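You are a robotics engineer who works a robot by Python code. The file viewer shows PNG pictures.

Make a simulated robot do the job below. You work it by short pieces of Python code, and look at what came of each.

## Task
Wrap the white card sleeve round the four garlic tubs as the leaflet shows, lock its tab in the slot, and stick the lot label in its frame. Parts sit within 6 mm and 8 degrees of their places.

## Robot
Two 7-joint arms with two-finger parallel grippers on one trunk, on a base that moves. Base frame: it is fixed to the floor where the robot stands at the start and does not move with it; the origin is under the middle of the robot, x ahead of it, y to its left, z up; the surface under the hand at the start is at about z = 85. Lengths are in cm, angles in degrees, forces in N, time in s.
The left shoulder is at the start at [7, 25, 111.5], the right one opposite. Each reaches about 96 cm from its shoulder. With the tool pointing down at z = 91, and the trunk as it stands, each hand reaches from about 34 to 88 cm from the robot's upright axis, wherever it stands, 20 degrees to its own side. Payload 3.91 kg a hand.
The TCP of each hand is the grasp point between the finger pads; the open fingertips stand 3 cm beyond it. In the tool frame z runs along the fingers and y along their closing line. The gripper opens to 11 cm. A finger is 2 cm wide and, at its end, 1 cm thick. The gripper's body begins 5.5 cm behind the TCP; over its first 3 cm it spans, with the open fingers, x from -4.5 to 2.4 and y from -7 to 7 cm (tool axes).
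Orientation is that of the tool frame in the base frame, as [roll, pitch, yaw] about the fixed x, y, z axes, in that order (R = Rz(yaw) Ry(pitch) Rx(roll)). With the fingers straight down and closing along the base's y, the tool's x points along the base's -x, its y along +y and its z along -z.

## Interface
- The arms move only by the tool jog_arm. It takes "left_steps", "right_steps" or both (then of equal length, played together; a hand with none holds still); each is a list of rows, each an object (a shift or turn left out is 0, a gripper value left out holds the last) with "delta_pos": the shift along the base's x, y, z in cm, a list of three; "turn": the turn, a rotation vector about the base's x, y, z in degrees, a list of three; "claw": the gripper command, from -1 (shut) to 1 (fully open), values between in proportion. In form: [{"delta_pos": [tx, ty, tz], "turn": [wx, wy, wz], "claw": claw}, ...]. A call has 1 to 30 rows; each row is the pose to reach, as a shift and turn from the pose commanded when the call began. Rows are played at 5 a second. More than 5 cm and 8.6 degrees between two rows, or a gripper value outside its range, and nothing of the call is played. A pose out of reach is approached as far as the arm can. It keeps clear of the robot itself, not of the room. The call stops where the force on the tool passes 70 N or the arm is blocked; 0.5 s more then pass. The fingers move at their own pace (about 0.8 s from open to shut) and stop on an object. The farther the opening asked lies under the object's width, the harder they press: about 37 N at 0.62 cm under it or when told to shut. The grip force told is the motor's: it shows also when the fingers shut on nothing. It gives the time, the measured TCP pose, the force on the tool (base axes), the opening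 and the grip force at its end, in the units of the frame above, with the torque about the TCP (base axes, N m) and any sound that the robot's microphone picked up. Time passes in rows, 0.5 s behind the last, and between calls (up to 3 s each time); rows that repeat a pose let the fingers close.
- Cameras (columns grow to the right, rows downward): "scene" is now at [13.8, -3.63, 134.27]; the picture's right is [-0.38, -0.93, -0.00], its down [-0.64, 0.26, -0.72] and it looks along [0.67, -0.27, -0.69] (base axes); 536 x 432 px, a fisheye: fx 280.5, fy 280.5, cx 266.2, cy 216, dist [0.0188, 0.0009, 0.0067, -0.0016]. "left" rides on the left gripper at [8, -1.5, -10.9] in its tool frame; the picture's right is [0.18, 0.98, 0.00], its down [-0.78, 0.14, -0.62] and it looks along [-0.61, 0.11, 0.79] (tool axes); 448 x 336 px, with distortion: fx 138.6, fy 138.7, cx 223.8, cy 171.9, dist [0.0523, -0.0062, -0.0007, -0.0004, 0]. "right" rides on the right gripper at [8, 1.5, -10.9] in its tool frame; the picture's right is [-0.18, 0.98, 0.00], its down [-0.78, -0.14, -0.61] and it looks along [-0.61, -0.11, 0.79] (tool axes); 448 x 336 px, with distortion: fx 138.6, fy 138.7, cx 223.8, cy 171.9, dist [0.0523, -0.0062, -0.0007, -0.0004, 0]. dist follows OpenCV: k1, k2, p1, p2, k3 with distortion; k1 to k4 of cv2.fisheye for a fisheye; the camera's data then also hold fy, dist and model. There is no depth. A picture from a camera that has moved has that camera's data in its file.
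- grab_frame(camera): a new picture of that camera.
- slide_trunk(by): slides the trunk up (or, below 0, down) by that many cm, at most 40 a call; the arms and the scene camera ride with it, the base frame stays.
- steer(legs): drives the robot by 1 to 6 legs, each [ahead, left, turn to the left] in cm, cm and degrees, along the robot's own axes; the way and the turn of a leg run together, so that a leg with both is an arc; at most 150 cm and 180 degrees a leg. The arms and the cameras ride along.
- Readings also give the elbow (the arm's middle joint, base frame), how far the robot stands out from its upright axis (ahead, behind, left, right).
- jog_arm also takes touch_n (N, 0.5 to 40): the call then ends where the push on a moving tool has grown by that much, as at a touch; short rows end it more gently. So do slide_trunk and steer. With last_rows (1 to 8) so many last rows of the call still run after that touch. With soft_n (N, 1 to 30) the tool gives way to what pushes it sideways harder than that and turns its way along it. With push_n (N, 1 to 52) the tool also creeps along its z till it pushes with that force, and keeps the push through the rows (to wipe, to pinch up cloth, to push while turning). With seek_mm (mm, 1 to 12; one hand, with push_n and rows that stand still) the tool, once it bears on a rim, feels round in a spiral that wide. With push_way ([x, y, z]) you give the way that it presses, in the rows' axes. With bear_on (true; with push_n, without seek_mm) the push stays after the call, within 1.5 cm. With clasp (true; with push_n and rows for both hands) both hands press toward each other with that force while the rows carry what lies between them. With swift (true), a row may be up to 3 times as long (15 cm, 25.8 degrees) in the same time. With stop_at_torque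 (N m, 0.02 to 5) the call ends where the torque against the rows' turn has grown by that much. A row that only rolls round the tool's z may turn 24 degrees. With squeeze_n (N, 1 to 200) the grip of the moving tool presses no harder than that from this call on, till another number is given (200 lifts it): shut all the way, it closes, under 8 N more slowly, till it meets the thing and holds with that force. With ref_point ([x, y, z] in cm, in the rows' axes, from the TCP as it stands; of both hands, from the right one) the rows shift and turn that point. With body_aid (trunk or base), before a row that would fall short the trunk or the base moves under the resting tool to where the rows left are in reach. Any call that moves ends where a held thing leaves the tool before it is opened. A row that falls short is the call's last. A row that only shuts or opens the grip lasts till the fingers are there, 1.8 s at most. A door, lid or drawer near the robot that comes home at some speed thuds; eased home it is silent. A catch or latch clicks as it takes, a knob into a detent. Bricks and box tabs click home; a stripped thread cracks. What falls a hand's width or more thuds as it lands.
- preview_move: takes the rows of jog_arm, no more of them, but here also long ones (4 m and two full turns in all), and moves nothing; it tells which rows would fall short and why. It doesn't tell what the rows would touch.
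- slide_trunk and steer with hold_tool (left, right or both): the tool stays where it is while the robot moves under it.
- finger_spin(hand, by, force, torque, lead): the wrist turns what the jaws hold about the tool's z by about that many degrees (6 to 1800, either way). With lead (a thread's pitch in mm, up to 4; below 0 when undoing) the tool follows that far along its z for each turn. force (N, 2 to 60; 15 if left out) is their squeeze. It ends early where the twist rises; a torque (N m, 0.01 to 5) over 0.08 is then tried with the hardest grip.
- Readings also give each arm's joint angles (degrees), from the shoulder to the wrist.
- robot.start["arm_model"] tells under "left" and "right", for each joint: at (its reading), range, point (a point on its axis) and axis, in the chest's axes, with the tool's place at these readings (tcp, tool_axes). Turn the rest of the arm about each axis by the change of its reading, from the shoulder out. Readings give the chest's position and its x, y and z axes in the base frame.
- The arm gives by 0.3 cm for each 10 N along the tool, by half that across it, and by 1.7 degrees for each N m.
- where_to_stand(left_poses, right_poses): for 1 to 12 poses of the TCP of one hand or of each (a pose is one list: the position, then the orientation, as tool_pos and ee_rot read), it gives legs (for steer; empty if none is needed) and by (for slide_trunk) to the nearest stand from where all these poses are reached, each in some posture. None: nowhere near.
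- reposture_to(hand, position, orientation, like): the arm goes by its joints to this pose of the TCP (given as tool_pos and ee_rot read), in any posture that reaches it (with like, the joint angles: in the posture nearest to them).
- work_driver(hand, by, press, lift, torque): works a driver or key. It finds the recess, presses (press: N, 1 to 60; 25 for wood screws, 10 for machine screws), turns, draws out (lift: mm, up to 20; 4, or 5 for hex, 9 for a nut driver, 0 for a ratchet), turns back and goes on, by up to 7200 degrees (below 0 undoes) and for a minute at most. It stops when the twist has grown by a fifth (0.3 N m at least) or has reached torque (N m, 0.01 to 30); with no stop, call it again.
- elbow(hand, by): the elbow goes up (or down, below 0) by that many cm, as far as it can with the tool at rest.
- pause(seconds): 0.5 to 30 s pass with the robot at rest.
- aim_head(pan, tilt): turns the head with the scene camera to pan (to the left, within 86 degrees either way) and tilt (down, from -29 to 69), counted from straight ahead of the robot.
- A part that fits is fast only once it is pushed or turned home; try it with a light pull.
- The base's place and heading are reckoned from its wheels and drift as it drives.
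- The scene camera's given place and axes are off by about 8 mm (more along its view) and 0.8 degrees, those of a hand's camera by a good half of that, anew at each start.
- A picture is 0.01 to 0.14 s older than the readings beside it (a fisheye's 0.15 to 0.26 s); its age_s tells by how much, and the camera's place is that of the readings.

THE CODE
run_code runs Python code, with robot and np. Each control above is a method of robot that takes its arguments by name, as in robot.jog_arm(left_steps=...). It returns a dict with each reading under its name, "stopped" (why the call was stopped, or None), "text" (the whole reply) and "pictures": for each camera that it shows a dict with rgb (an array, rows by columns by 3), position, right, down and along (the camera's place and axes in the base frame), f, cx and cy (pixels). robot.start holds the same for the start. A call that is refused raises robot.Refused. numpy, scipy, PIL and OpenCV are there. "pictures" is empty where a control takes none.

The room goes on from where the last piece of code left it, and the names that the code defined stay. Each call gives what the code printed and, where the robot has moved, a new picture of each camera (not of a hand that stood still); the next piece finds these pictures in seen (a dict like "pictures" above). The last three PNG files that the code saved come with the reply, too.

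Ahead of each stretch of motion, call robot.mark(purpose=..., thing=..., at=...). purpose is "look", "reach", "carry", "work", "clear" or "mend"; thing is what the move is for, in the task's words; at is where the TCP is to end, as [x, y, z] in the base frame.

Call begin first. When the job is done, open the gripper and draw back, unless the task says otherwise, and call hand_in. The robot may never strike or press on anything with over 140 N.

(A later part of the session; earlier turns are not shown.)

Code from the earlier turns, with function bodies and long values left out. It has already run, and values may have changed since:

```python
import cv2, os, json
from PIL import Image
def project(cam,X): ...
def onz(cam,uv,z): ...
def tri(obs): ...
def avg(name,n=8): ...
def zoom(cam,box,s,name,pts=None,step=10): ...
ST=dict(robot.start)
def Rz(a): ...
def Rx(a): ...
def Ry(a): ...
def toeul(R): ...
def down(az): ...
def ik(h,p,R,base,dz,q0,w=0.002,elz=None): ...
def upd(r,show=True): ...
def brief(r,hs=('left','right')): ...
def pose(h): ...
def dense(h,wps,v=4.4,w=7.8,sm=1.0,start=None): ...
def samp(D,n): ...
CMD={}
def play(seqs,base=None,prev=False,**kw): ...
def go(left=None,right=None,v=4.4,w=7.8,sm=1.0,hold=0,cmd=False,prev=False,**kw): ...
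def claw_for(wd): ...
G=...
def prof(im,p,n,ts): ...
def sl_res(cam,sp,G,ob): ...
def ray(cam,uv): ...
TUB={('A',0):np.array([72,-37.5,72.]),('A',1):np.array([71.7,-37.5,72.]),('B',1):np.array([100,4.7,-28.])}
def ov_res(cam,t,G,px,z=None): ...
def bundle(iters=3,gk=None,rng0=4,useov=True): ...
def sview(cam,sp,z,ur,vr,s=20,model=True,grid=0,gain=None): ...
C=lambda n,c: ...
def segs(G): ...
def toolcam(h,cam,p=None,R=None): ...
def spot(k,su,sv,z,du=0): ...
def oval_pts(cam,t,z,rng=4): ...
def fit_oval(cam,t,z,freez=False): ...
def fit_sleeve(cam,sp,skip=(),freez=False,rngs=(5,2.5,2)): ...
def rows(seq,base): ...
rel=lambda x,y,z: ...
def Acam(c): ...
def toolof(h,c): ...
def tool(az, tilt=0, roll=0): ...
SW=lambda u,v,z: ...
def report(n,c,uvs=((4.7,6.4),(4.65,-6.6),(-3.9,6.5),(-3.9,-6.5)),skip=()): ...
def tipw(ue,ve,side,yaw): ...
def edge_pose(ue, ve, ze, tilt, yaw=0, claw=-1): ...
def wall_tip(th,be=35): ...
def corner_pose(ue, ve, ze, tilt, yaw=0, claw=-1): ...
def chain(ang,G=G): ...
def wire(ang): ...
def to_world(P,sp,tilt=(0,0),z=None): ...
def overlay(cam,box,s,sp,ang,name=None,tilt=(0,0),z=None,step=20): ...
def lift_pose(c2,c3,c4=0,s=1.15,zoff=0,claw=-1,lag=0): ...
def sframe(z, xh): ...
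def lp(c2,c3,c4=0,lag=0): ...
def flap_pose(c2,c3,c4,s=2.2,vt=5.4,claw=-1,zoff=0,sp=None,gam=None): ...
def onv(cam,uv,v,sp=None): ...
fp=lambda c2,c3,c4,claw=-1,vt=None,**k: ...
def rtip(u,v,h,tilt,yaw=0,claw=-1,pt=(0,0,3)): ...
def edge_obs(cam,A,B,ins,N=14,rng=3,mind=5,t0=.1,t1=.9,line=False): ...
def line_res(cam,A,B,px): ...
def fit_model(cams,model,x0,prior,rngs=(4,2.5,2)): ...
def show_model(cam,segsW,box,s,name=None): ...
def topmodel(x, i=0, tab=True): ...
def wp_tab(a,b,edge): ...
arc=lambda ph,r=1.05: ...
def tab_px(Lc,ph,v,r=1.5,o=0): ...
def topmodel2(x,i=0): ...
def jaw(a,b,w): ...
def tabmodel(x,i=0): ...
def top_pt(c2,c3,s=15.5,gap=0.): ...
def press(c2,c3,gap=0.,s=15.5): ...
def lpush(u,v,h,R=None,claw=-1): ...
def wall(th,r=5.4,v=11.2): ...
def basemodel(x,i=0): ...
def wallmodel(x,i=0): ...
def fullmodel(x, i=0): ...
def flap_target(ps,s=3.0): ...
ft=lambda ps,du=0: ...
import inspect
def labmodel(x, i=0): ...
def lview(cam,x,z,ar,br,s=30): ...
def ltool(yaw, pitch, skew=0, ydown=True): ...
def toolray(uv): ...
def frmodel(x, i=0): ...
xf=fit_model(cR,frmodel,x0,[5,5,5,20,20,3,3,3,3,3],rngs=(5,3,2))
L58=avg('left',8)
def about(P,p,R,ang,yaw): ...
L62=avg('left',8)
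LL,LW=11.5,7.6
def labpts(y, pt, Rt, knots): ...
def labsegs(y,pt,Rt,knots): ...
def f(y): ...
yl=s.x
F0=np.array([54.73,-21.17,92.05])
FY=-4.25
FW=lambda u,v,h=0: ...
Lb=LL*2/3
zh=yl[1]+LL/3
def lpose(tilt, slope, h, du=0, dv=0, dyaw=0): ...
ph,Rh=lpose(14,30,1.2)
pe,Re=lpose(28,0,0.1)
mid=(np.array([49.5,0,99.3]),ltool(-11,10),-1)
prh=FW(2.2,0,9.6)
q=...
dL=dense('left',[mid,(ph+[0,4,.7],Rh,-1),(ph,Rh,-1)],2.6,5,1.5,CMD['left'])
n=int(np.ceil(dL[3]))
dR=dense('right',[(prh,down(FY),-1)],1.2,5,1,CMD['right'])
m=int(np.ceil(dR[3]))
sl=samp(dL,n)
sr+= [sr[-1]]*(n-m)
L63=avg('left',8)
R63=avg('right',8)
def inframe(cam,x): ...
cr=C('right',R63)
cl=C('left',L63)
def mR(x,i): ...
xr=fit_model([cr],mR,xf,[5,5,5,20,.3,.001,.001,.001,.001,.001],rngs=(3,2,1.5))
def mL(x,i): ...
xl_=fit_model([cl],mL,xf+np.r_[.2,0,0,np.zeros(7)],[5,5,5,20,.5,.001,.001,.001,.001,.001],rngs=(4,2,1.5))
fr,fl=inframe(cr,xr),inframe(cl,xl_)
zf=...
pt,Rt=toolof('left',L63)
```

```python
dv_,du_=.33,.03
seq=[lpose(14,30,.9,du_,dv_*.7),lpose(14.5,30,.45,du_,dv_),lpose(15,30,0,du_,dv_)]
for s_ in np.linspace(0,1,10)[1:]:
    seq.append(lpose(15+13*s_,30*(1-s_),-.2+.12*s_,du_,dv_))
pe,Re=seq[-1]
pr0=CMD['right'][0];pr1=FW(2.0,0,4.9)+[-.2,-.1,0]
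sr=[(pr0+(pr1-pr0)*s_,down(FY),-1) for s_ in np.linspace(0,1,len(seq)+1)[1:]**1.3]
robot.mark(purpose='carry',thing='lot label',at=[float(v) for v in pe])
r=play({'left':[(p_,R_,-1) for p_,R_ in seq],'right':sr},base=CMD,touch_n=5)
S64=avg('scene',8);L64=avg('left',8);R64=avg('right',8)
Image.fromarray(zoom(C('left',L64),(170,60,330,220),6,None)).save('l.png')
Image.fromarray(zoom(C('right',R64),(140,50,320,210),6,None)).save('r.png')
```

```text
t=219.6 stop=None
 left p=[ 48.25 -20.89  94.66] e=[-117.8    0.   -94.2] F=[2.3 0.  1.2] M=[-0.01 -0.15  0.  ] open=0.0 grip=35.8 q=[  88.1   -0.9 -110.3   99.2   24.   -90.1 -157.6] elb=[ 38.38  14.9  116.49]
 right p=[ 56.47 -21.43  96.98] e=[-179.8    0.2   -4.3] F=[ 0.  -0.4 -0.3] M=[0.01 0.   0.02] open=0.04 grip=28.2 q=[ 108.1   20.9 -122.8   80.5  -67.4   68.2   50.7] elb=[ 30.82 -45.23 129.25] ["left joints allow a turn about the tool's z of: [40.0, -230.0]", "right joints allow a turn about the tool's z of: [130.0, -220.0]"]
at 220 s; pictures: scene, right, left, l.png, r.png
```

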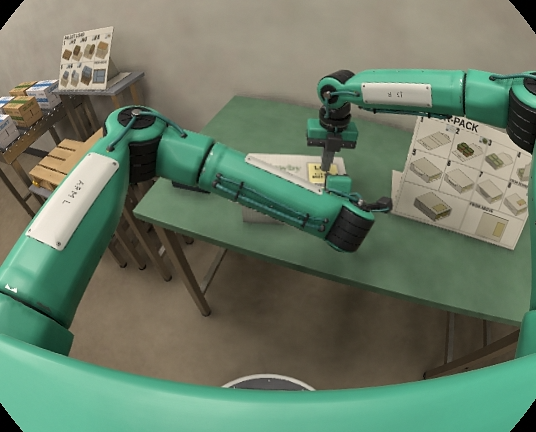

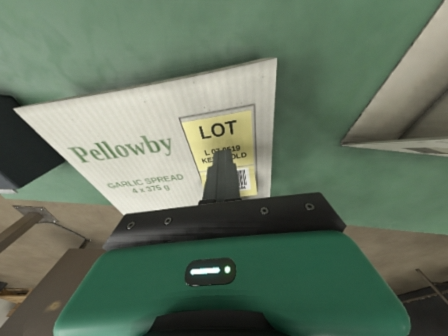

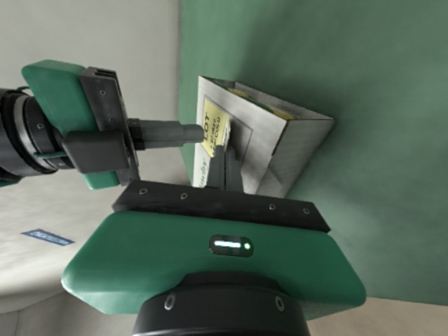

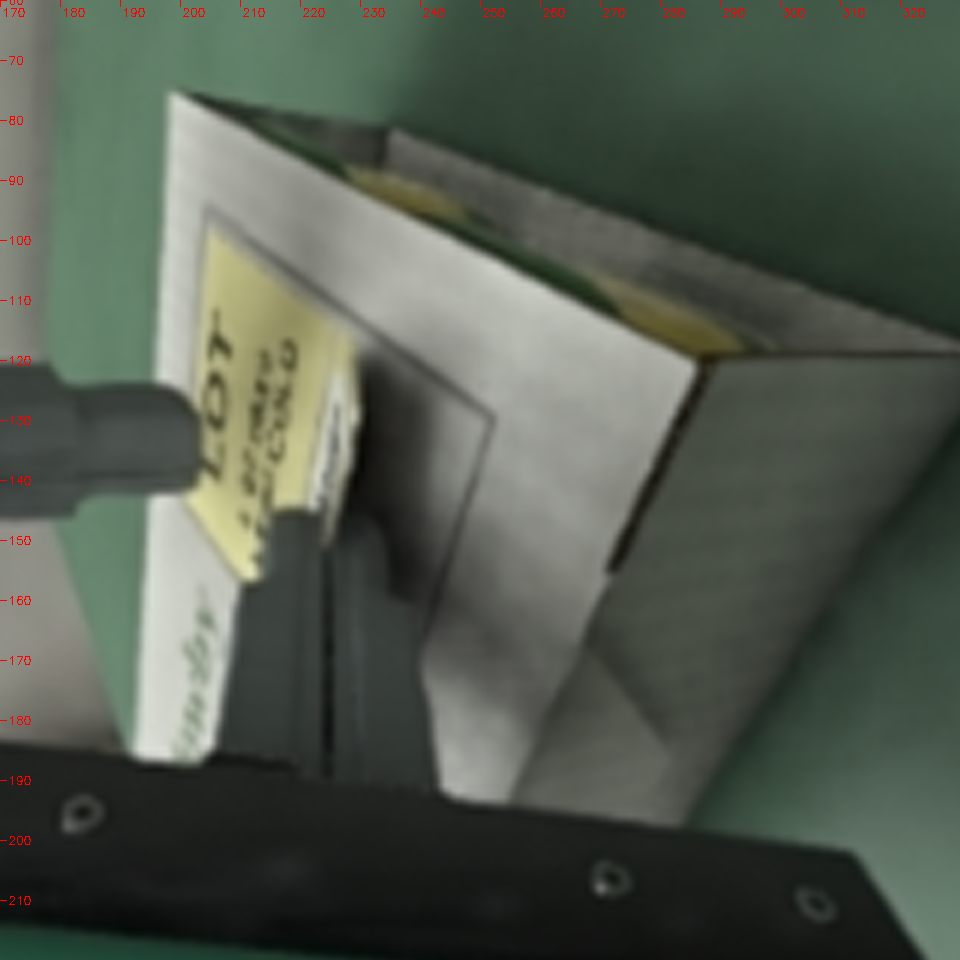

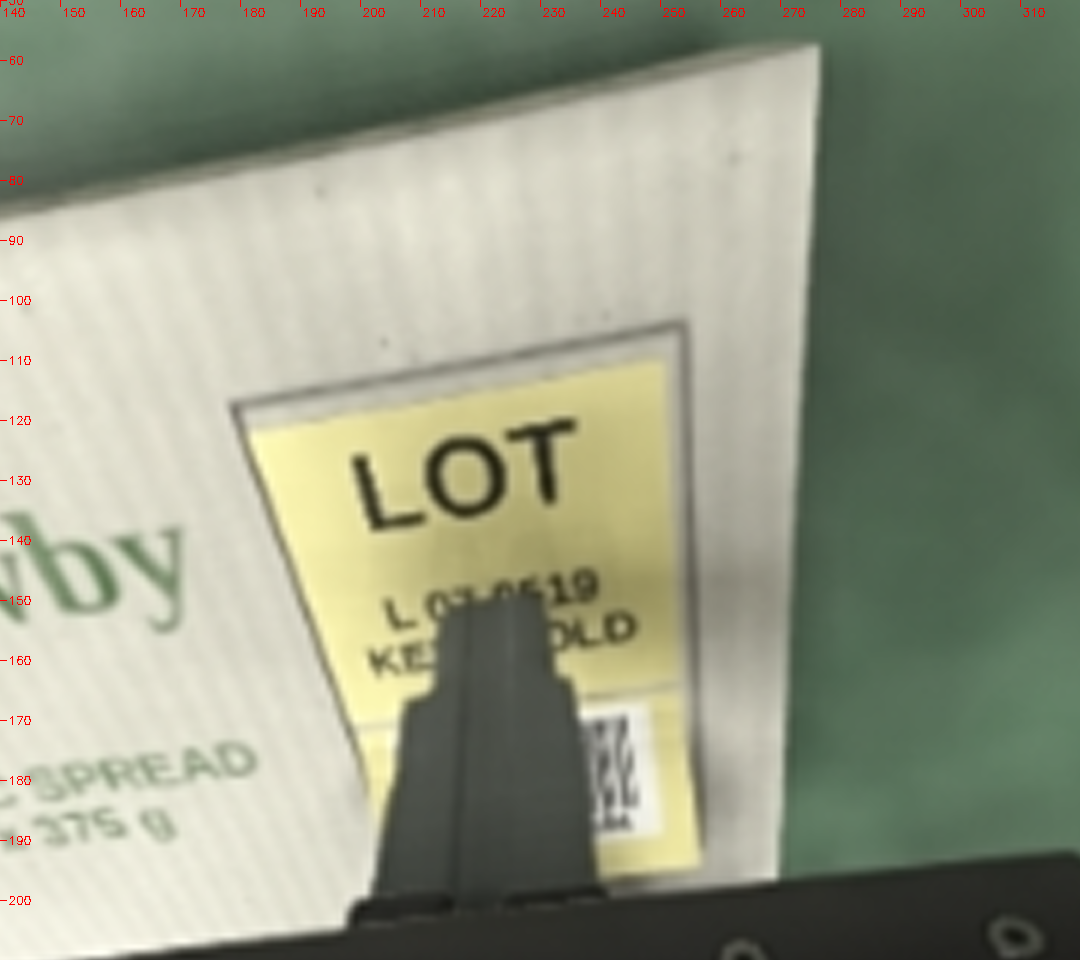

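```python
cr=C('right',R64)
def mR2(x,i):
    S=frmodel(x,0);l,w=x[5]/2,x[6]/2;Rm=Rz(x[3])@Ry(-x[4]);P=lambda a,b:x[:3]+Rm@np.array([a,b,0.]);k=dict(line=True,mind=1.5,N=8)
    return [S[1],(P(l,w),P(0,w),P(0,0),k),(P(l,-w),P(0,-w),P(0,0),k),S[5],S[6],(P(x[7],x[9]+G['W']),P(x[7],8),P(0,0),{})]
xr=fit_model([cr],mR2,xf,[5,5,5,20,.3,.001,.001,.001,.001,.001],rngs=(3,2,1.5));print('R',xr.round(2))
fr=inframe(cr,xr)
print(onz(fr,np.array([[181.2,121.7],[250.7,109.7],[252.8,163.6],[199,170.8]]),0.05).round(2))
```

```text
n [[14, 8, 8, 14, 14, 0]] med 0.04
R [ 54.57 -21.38  92.18  -4.26  -0.49  12.61   8.06  -9.44   9.49  -6.02]
[[ 5.87  3.89  0.05]
 [ 5.83 -3.68  0.05]
 [-0.97 -3.62  0.05]
 [-0.96  3.85  0.05]]
at 220 s; pictures: none, as the robot has not moved
```

```python
pr2=pr1+[0,0,-1.55]
robot.mark(purpose='work',thing='lot label',at=[float(v) for v in pr1+[0,0,-2]])
r=go(right=[(pr2,down(FY),-1)],cmd=True,v=.6,touch_n=4)
r=robot.jog_arm(right_steps=[{'delta_pos':[0,0,0]}]*7,push_n=10,bear_on=True);upd(r,False);brief(r);CMD['right']=(pose('right')[0],down(FY))
L65=avg('left',6);R65=avg('right',6)
Image.fromarray(zoom(C('left',L65),(170,60,330,220),6,None)).save('l.png')
```

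```text
t=220.9 stop=None
 right p=[ 56.58 -21.23  95.39] e=[-179.8    0.2   -4.3] F=[ 0.1 -0.1  0.7] M=[0.01 0.   0.03] open=0.04 grip=28.6 q=[ 106.7   20.6 -123.2   80.   -68.3   67.1   50.8] elb=[ 31.13 -44.73 128.16] ["right joints allow a turn about the tool's z of: [130.0, -220.0]"]
t=222.5 stop=None
 left p=[ 48.25 -20.88  94.64] e=[-117.9    0.   -94.2] F=[ 0.6 -0.8 -1.3] M=[0.03 0.04 0.02] open=0.0 grip=35.2 q=[  88.    -0.9 -110.3   99.1   24.2  -89.8 -157.7] elb=[ 38.38  14.9  116.49]
 right p=[ 56.51 -21.28  95.24] e=[-179.7    0.2   -4.3] F=[-1.9 -0.5 10.2] M=[ 0.01  0.11 -0.04] open=0.04 grip=28.9 q=[ 106.4   20.6 -123.1   79.8  -68.3   67.1   50.7] elb=[ 31.09 -45.35 128.5 ] ["right joints allow a turn about the tool's z of: [130.0, -220.0]"]
at 223 s; pictures: scene, right, l.png
```

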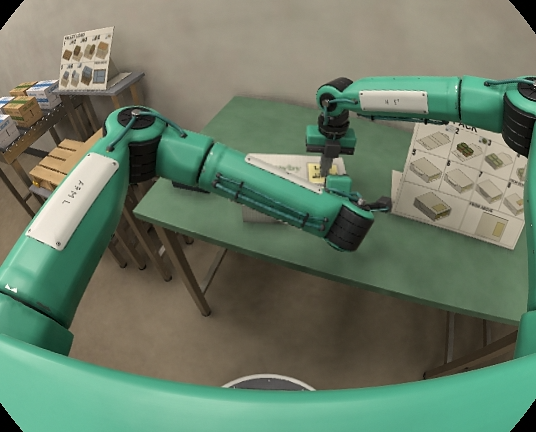

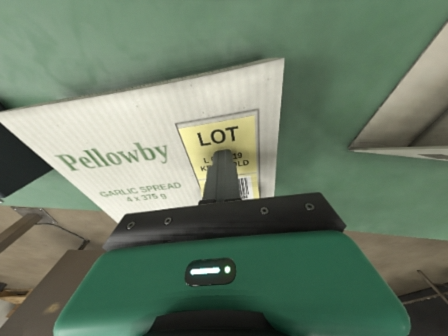

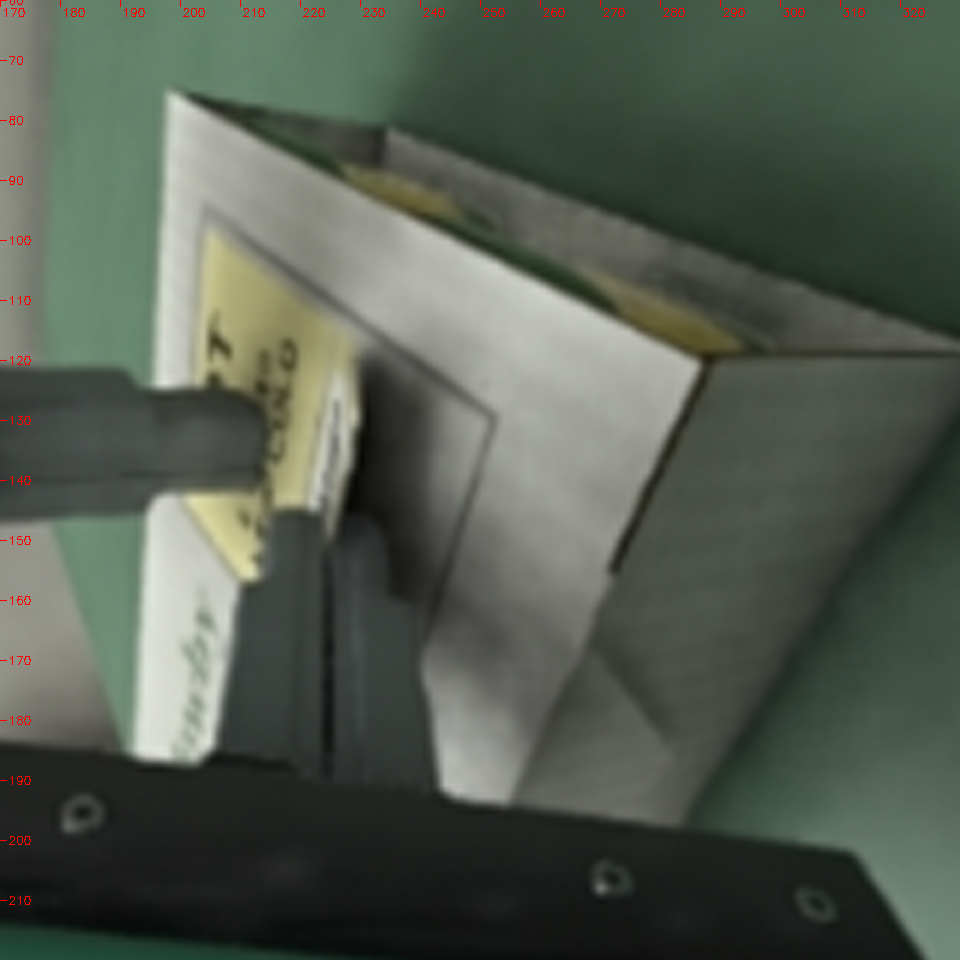

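```python
pe,Re=CMD['left'];cw=claw_for(.8);pa=pe-.4*Re[:,1]
pout=pa-6*Re[:,2]
robot.mark(purpose='clear',thing='lot label',at=[float(v) for v in pout])
seq=[(pe-.15*Re[:,1],Re,cw),(pa,Re,cw),(pa,Re,cw)]+[(pa-d*Re[:,2],Re,cw) for d in(.3,.8,1.4,2.1,3,4.4,6)]
r=play({'left':seq},base=CMD,touch_n=8)
L66=avg('left',6);R66=avg('right',6);S66=avg('scene',6)
Image.fromarray(zoom(C('left',L66),(170,50,330,210),6,None)).save('l.png')
Image.fromarray(zoom(C('right',R66),(140,50,320,210),6,None)).save('r.png')
```

```text
t=226.8 stop=None
 left p=[ 43.18 -20.48  97.86] e=[-118.     0.   -94.3] F=[-0.6  0.3  0.5] M=[-0.01  0.01  0.05] open=0.8 grip=0.1 q=[  95.9   -3.8 -112.8  107.    32.1  -94.5 -150. ] elb=[ 37.99  13.07 121.73] ["left joints allow a turn about the tool's z of: [40.0, -250.0]"]
at 227 s; pictures: scene, left, l.png, r.png
```

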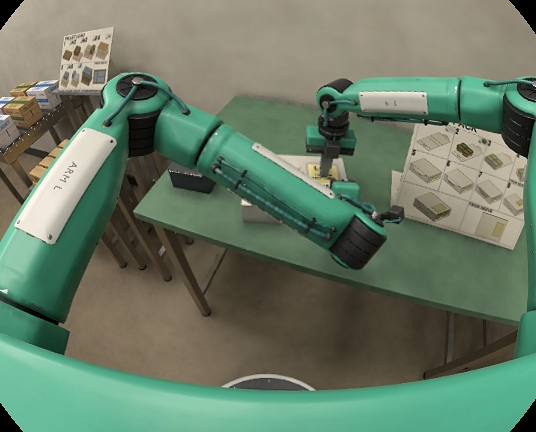

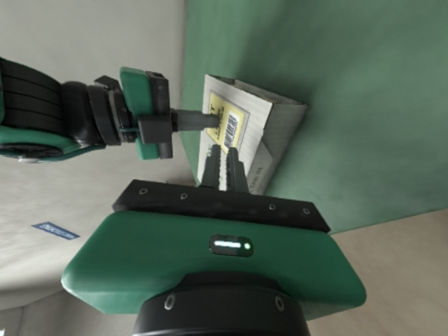

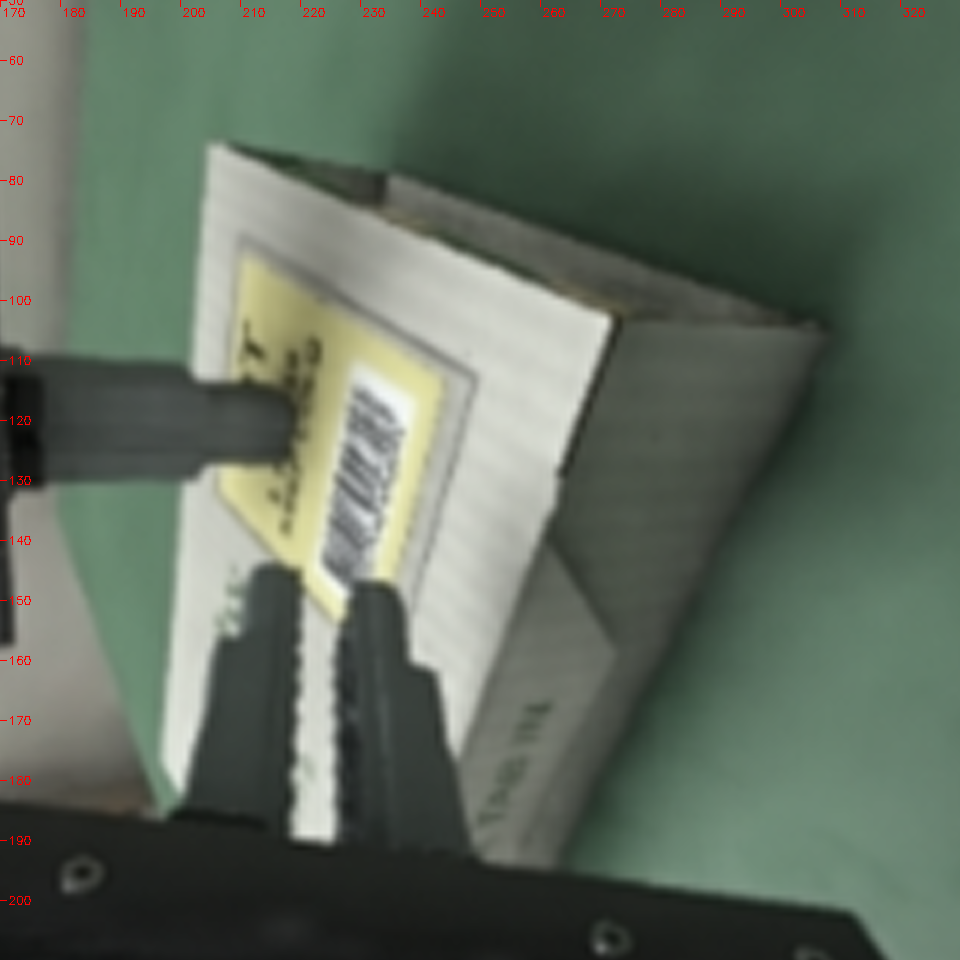

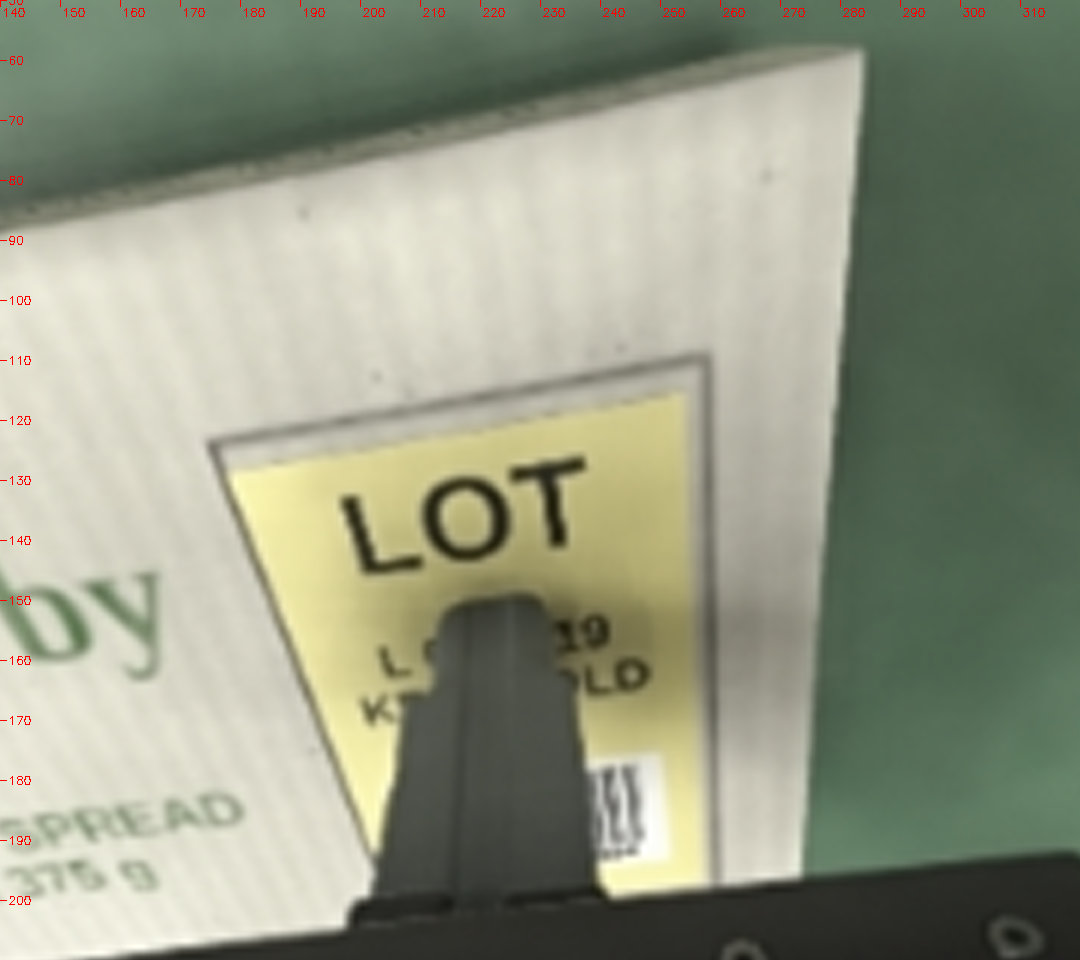

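```python
off=np.array([-.2,-.05,0]);cw=claw_for(4.2);Rd=down(FY)
pf=FW(4.3,.1,0)+off;pn=FW(-4.1,.1,0)+off;zt=95.45
pc=pose('right')[0]
robot.mark(purpose='work',thing='lot label',at=[float(pf[0]),float(pf[1]),95.2])
CMD['right']=pose('right')
seq=[(np.r_[pc[:2],96.0],Rd,-1),(np.r_[pc[:2]*.7+pf[:2]*.3,96.5],Rd,-.6),(np.r_[pc[:2]*.3+pf[:2]*.7,96.5],Rd,cw),(np.r_[pf[:2],96.2],Rd,cw),(np.r_[pf[:2],95.8],Rd,cw),(np.r_[pf[:2],zt],Rd,cw)]
pl,Rl=CMD['left'];pl1=np.array([37.5,-8,100.5]);Rl1=ltool(-14,25)
sl=samp(dense('left',[(pl1,Rl1,1)],3.5,6,1,CMD['left']),len(seq))
r=play({'right':seq,'left':sl},base=CMD)
r=robot.jog_arm(right_steps=[{'delta_pos':[0,0,0]}]*7,push_n=12);upd(r,False);brief(r,['right'])
CMD['right']=pose('right')
robot.mark(purpose='work',thing='lot label',at=[float(pn[0]),float(pn[1]),95.2])
seq=[(np.r_[pf[:2],96.0],Rd,cw)]+[(np.r_[pf[:2]*(1-s_)+pn[:2]*s_,z_],Rd,cw) for s_,z_ in[(.15,96.5),(.5,96.7),(.85,96.5),(1,96.1),(1,95.7),(1,zt-.08)]]
r=play({'right':seq},base=CMD)
r=robot.jog_arm(right_steps=[{'delta_pos':[0,0,0]}]*7,push_n=12);upd(r,False);brief(r,['right'])
CMD['right']=pose('right')
L67=avg('left',6);R67=avg('right',6);S67=avg('scene',6)
Image.fromarray(L67['rgb']).resize((1120,840),Image.BICUBIC).save('l.png')
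Image.fromarray(R67['rgb']).resize((1120,840),Image.BICUBIC).save('r.png')
```

```text
t=228.5 stop=None
 right p=[ 58.83 -21.27  95.09] e=[179.7   0.1  -4.2] F=[-0.4  0.7  3.8] M=[0.11 0.02 0.  ] open=4.23 grip=0.6 q=[ 104.7   18.5 -122.4   74.   -67.9   68.6   47.7] elb=[ 31.87 -43.6  127.32]
 left p=[ 37.68  -8.18 100.81] e=[-114.9   -0.2 -103.9] F=[0.2 0.4 0.4] M=[-0.01  0.03 -0.04] open=11.0 grip=0.0 q=[ 102.9   12.  -119.3  134.2   22.   -95.7 -145.8] elb=[ 37.85  23.75 126.57] ["left joints allow a turn about the tool's z of: [60.0, -300.0]", "right joints allow a turn about the tool's z of: [130.0, -220.0]"]
t=230.0 stop=None
 right p=[ 58.84 -21.28  95.06] e=[180.   -0.1  -4.2] F=[-2.4 -1.3 12. ] M=[0.08 0.01 0.  ] open=4.24 grip=0.3 q=[ 104.5   18.6 -122.3   73.9  -68.    68.4   47.5] elb=[ 31.93 -43.75 127.34] ["right joints allow a turn about the tool's z of: [130.0, -220.0]"]
t=231.7 stop=None
 right p=[ 50.39 -20.95  95.01] e=[-179.9    0.1   -4.3] F=[-0.4 -0.4  6. ] M=[-0.01 -0.04  0.04] open=4.23 grip=0.1 q=[ 109.3   24.7 -124.    93.5  -72.4   64.4   59.9] elb=[ 29.5  -47.54 129.8 ] ["right joints allow a turn about the tool's z of: [120.0, -230.0]"]
t=233.3 stop=None
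 right p=[ 50.39 -20.95  94.99] e=[-179.9    0.    -4.3] F=[-0.9 -1.7 10.9] M=[ 0.05 -0.11  0.04] open=4.23 grip=0.0 q=[ 109.2   24.7 -124.    93.5  -72.6   64.4   59.9] elb=[ 29.43 -47.6  129.54] ["right joints allow a turn about the tool's z of: [120.0, -230.0]"]
at 233 s; pictures: scene, right, left, l.png, r.png
```

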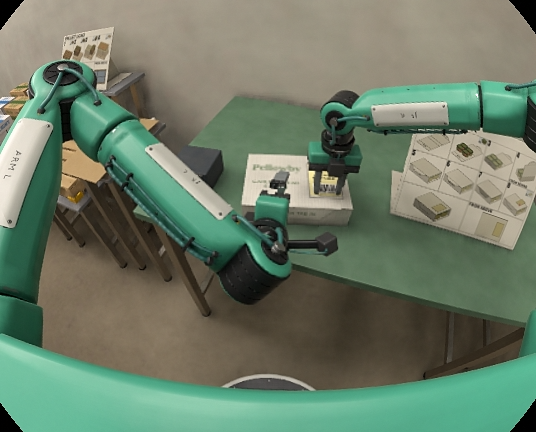

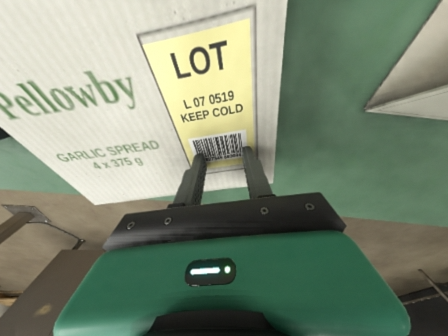

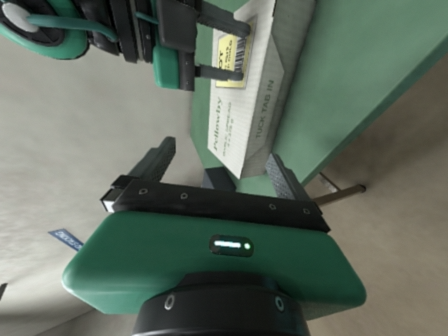

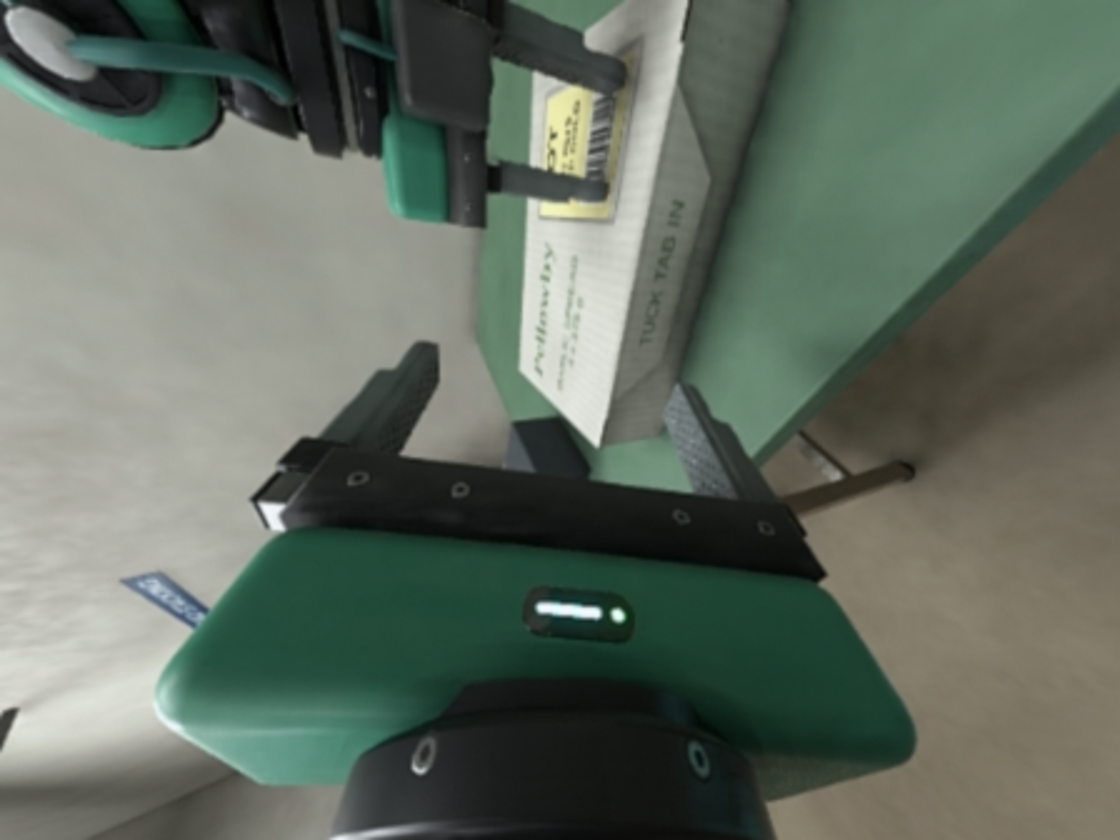

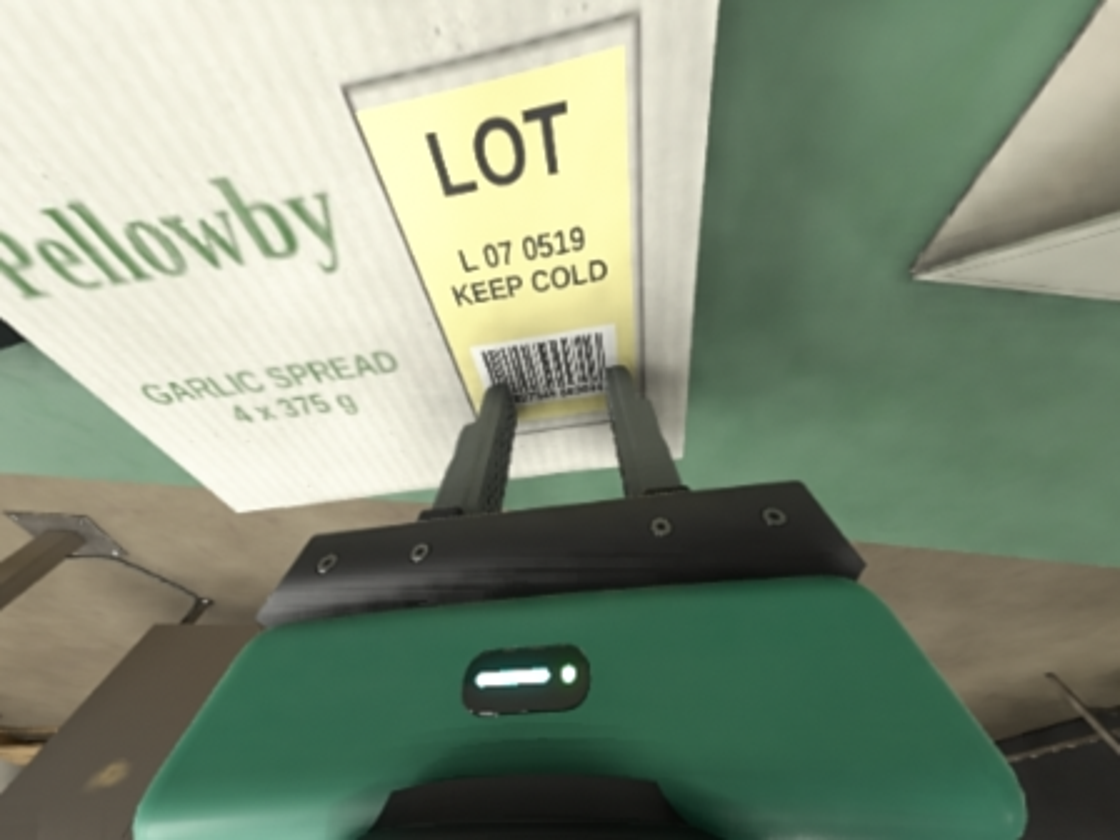

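```python
pc=pose('right')[0];pend=np.array([46,-28,106.])
robot.mark(purpose='clear',thing='lot label',at=[float(v) for v in pend])
r=go(right=[(pc+[0,0,2.5],Rd,cw),(pend,Rd,1)],cmd=True,v=2.8)
L68=avg('left',8);R68=avg('right',8);S68=avg('scene',8)
Image.fromarray(zoom(L68,(180,0,340,200),5,None)).save('l.png')
Image.fromarray(R68['rgb']).resize((1120,840),Image.BICUBIC).save('r.png')
Image.fromarray(zoom(S68,(225,135,375,245),7,None)).save('s.png')
```

```text
t=235.4 stop=None
 right p=[ 45.95 -28.05 105.54] e=[179.7   0.   -4. ] F=[ 0.4  0.4 -0.7] M=[-0.01 -0.02 -0.02] open=11.02 grip=0.1 q=[ 121.5   37.4 -122.6  103.8  -68.5   73.8   56.5] elb=[ 22.05 -54.86 134.65] ["right joints allow a turn about the tool's z of: [120.0, -230.0]"]
at 235 s; pictures: scene, right, l.png, r.png, s.png
```

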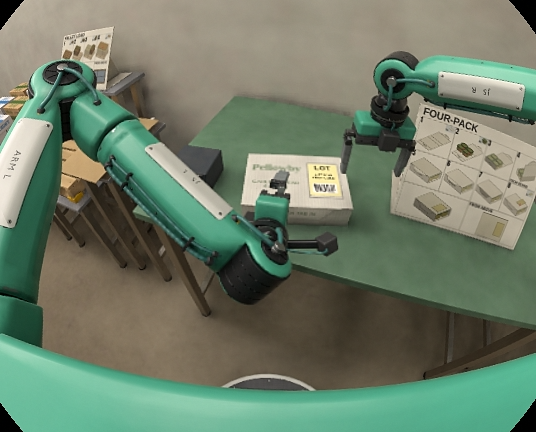

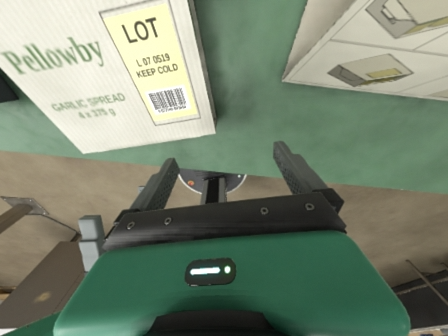

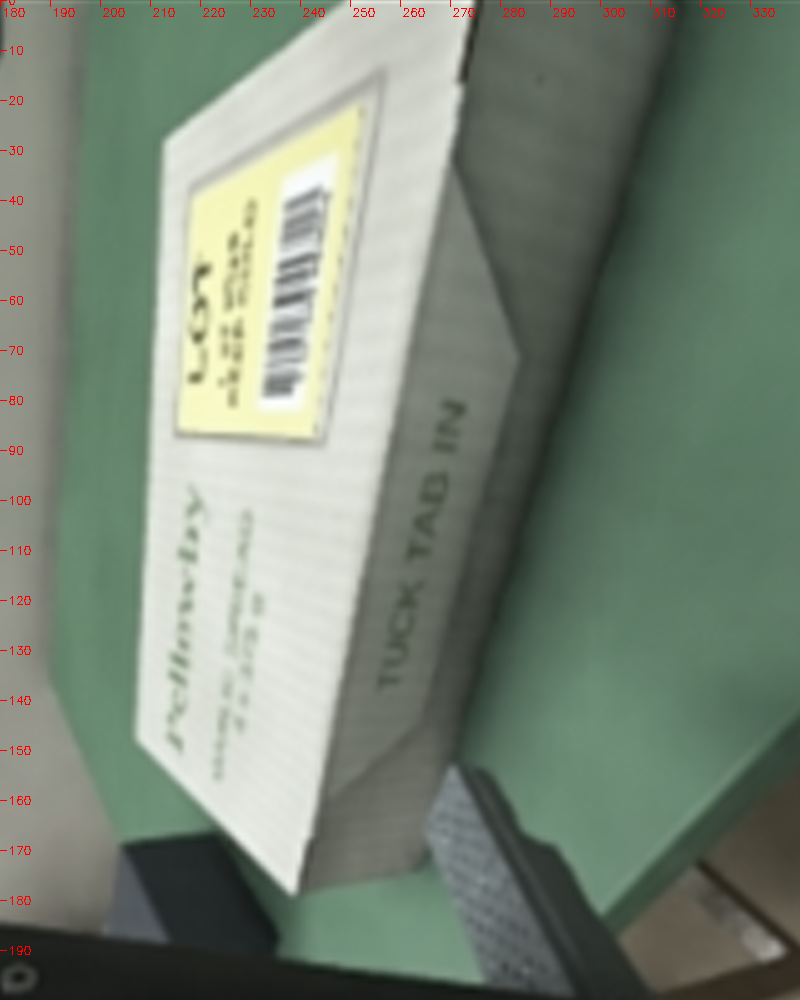

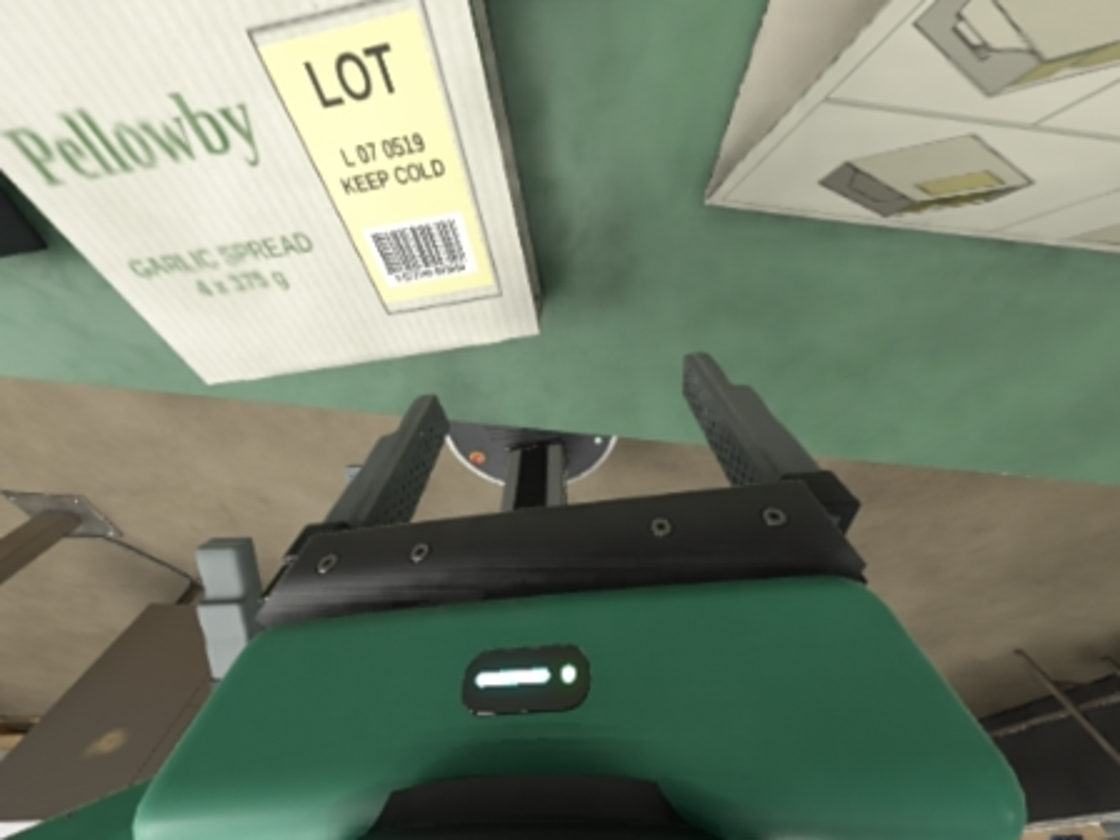

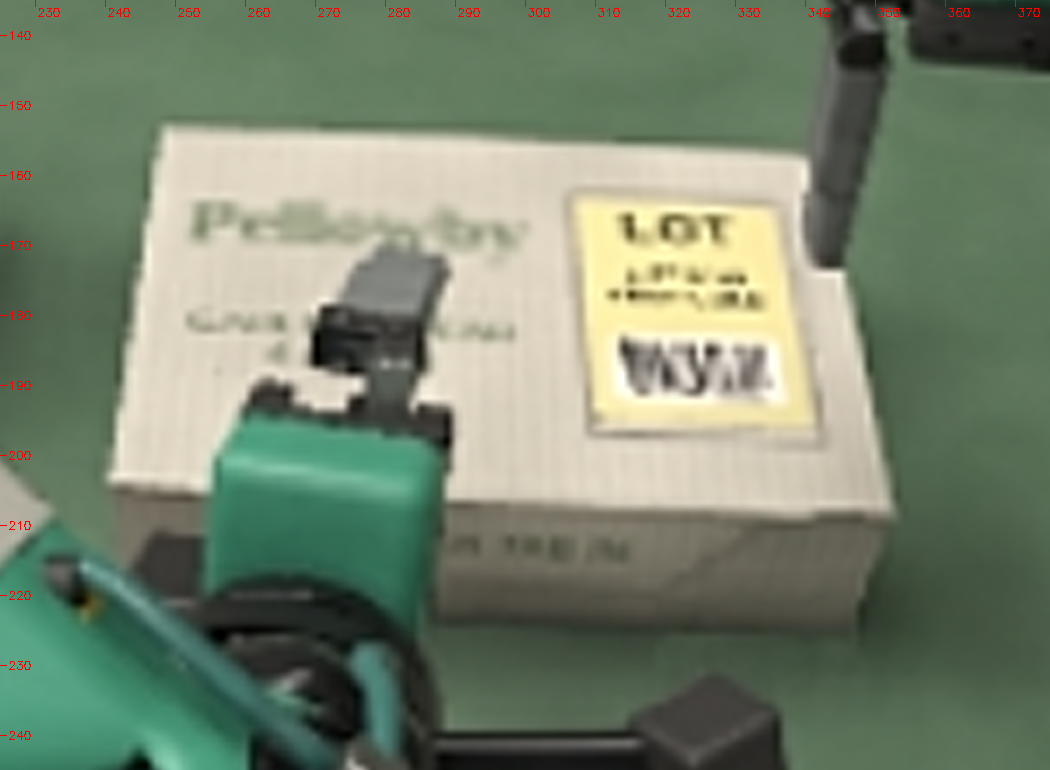

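```python
cr=C('right',R68)
def mR3(x,i):
    S=frmodel(x,0);return [S[0],S[1],S[2],S[3],S[5],S[7]]
xr=fit_model([cr],mR3,xf,[5,5,5,20,1,.001,.001,.001,.001,.001],rngs=(2,1.2,1));print('R',xr.round(2))
fr=inframe(cr,xr)
us=np.arange(8,-8,-.02);vs=np.arange(6,-6,-.02);U,V=np.meshgrid(us,vs,indexing='ij')
uv=project(fr,np.stack([U,V,U*0+.03],-1)).astype(np.float32);im=cv2.remap(fr['rgb'],uv[...,0],uv[...,1],cv2.INTER_CUBIC)
f=im.astype(int);m=((f[...,0]-f[...,2])>42).astype(np.uint8)
cn=max(cv2.findContours(m,cv2.RETR_EXTERNAL,cv2.CHAIN_APPROX_NONE)[0],key=cv2.contourArea);(cx,cy),(w_,h_),an=cv2.minAreaRect(cn)
print('label centre u,v',round(8-cy*.02,2),round(6-cx*.02,2),'size',round(w_*.02,2),round(h_*.02,2),'angle',round(an,2))
Image.fromarray(im).save('a.png')
print({k:v for k,v in G.items()})
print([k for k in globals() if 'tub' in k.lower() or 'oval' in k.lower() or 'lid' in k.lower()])
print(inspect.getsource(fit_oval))
```

```text
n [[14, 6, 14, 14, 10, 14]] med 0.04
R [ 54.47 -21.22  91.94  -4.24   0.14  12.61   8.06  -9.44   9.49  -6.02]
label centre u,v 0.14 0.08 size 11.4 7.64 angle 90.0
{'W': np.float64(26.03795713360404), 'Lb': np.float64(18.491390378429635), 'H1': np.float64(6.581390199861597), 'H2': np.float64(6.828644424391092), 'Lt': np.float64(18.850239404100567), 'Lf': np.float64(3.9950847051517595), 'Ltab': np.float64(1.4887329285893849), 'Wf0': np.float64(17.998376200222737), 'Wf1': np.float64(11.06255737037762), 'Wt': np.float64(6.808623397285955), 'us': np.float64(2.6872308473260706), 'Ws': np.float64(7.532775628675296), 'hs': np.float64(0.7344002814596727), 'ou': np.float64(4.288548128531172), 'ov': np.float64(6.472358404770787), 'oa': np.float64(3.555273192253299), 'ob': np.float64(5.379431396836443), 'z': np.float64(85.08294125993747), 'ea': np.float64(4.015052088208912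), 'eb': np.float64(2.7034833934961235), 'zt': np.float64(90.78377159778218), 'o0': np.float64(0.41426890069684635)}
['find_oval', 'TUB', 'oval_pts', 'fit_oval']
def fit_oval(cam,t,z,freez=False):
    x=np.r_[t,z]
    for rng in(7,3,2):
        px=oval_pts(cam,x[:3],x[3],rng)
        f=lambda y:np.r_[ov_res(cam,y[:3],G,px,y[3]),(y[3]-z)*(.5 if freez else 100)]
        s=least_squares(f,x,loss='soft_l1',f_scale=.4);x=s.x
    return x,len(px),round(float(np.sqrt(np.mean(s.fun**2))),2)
at 235 s; pictures: a.png
```

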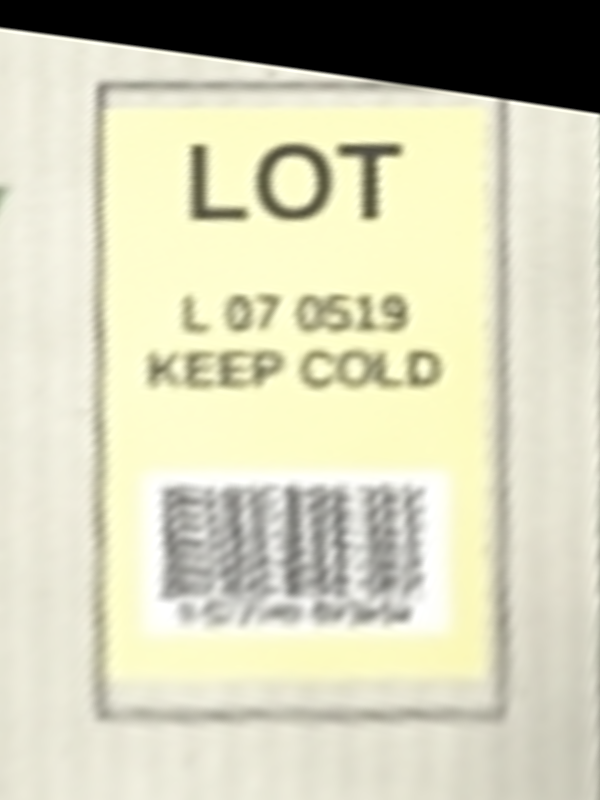

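```python
print(TUB if not isinstance(TUB,np.ndarray) else TUB.round(2))
def rrect(cu,cv,a,b,r,h):
    t=np.linspace(0,2*np.pi,81);P=np.stack([cu+np.sign(np.cos(t))*(a-r)+r*np.cos(t),cv+np.sign(np.sin(t))*(b-r)+r*np.sin(t),np.full_like(t,h)],1);return P
def tubov(cam,xfr,box,s):
    c=inframe(cam,np.r_[xfr[:4],0]);im=zoom(c,box,s,None)
    # sleeve base centre in frame axes
    u0,v0=0.3,7.0;zb=-7.03
    for su in(-1,1):
        for sv in(-1,1):
            for a,b,h,col in[(4.15,6.3,zb+5.7,(255,0,0)),(G['oa'],G['ob'],zb,(0,255,255))]:
                uv=(project(c,rrect(u0+su*G['ou'],v0+sv*G['ov'],a,b,2.2,h))-box[:2])*s
                ok=np.abs(uv).max(1)<5000
                for p_,q_,o in zip(uv[:-1],uv[1:],ok[:-1]&ok[1:]):
                    if o: cv2.line(im,tuple(int(v) for v in p_),tuple(int(v) for v in q_),col,1,cv2.LINE_AA)
    return im
def br(c): c=dict(c);c['rgb']=(255*(c['rgb']/255.)**.6).astype(np.uint8);return c
c=br(C('left',L63));Image.fromarray(np.vstack([zoom(c,(235,80,395,150),7,None),tubov(c,xl_,(235,80,395,150),7)])).save('a.png')
c=br(C('left',L62));c2=br(C('left',L58))
Image.fromarray(np.vstack([np.hstack([zoom(c,(255,0,375,45),5,None),zoom(c2,(225,0,345,45),5,None)]),np.hstack([tubov(c,xl_,(255,0,375,45),5),tubov(c2,xl_,(225,0,345,45),5)])])).save('b.png')
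```

```text
{('A', 0): array([ 71.71, -37.26,  72.61]), ('A', 1): array([ 71.6 , -37.52,  72.81]), ('B', 1): array([ 99.47,   4.73, -27.77]), ('B2', 1): array([ 99.35,   4.69, -27.73])}
at 235 s; pictures: a.png, b.png
```

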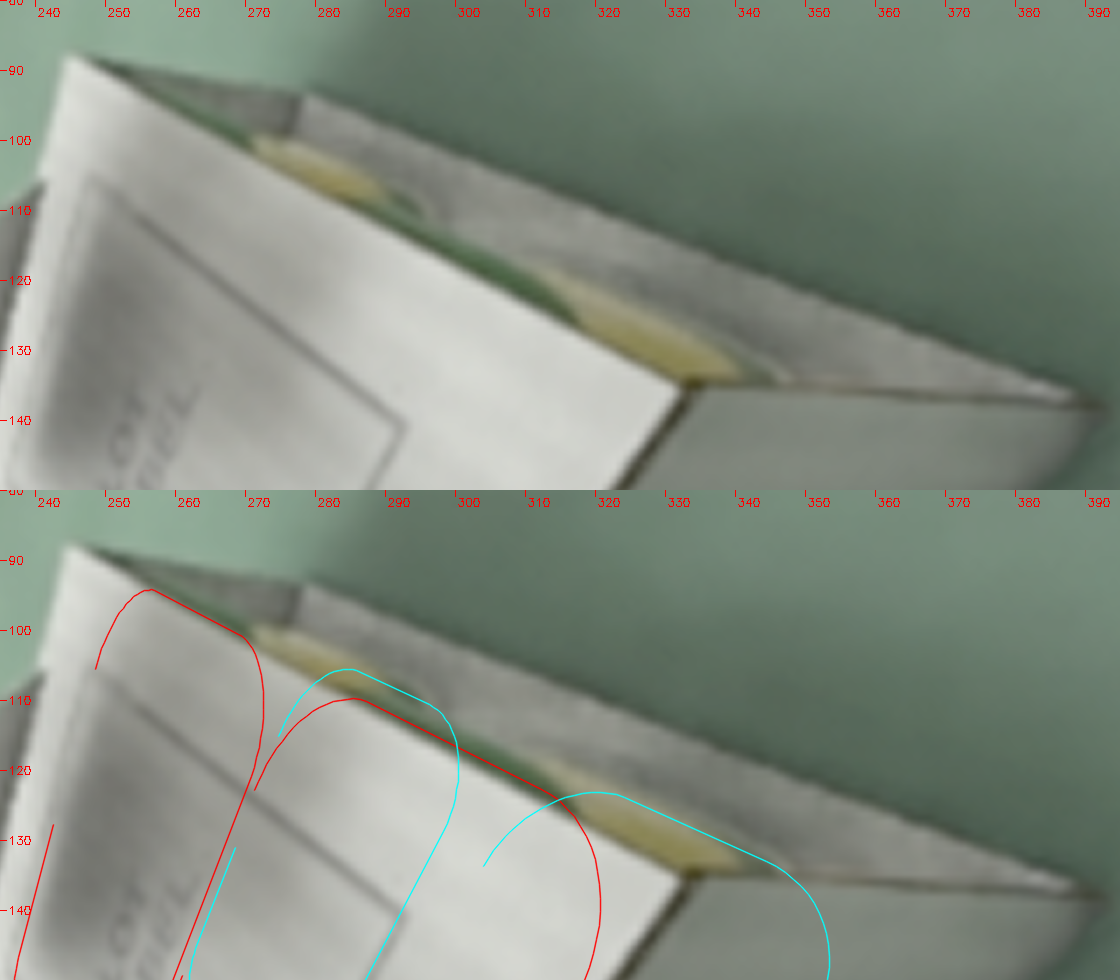

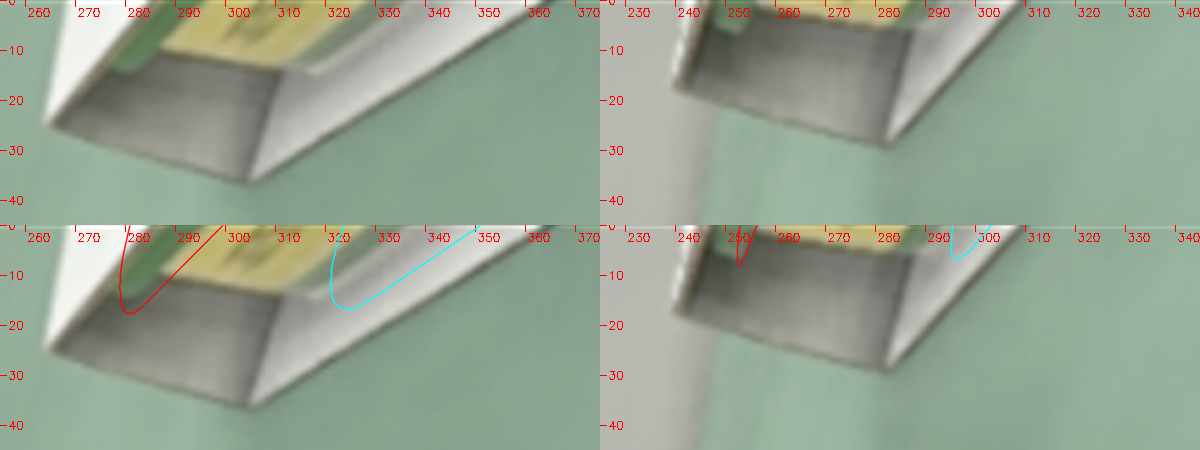

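Request:
hand_in()

```text
Handed in.
```

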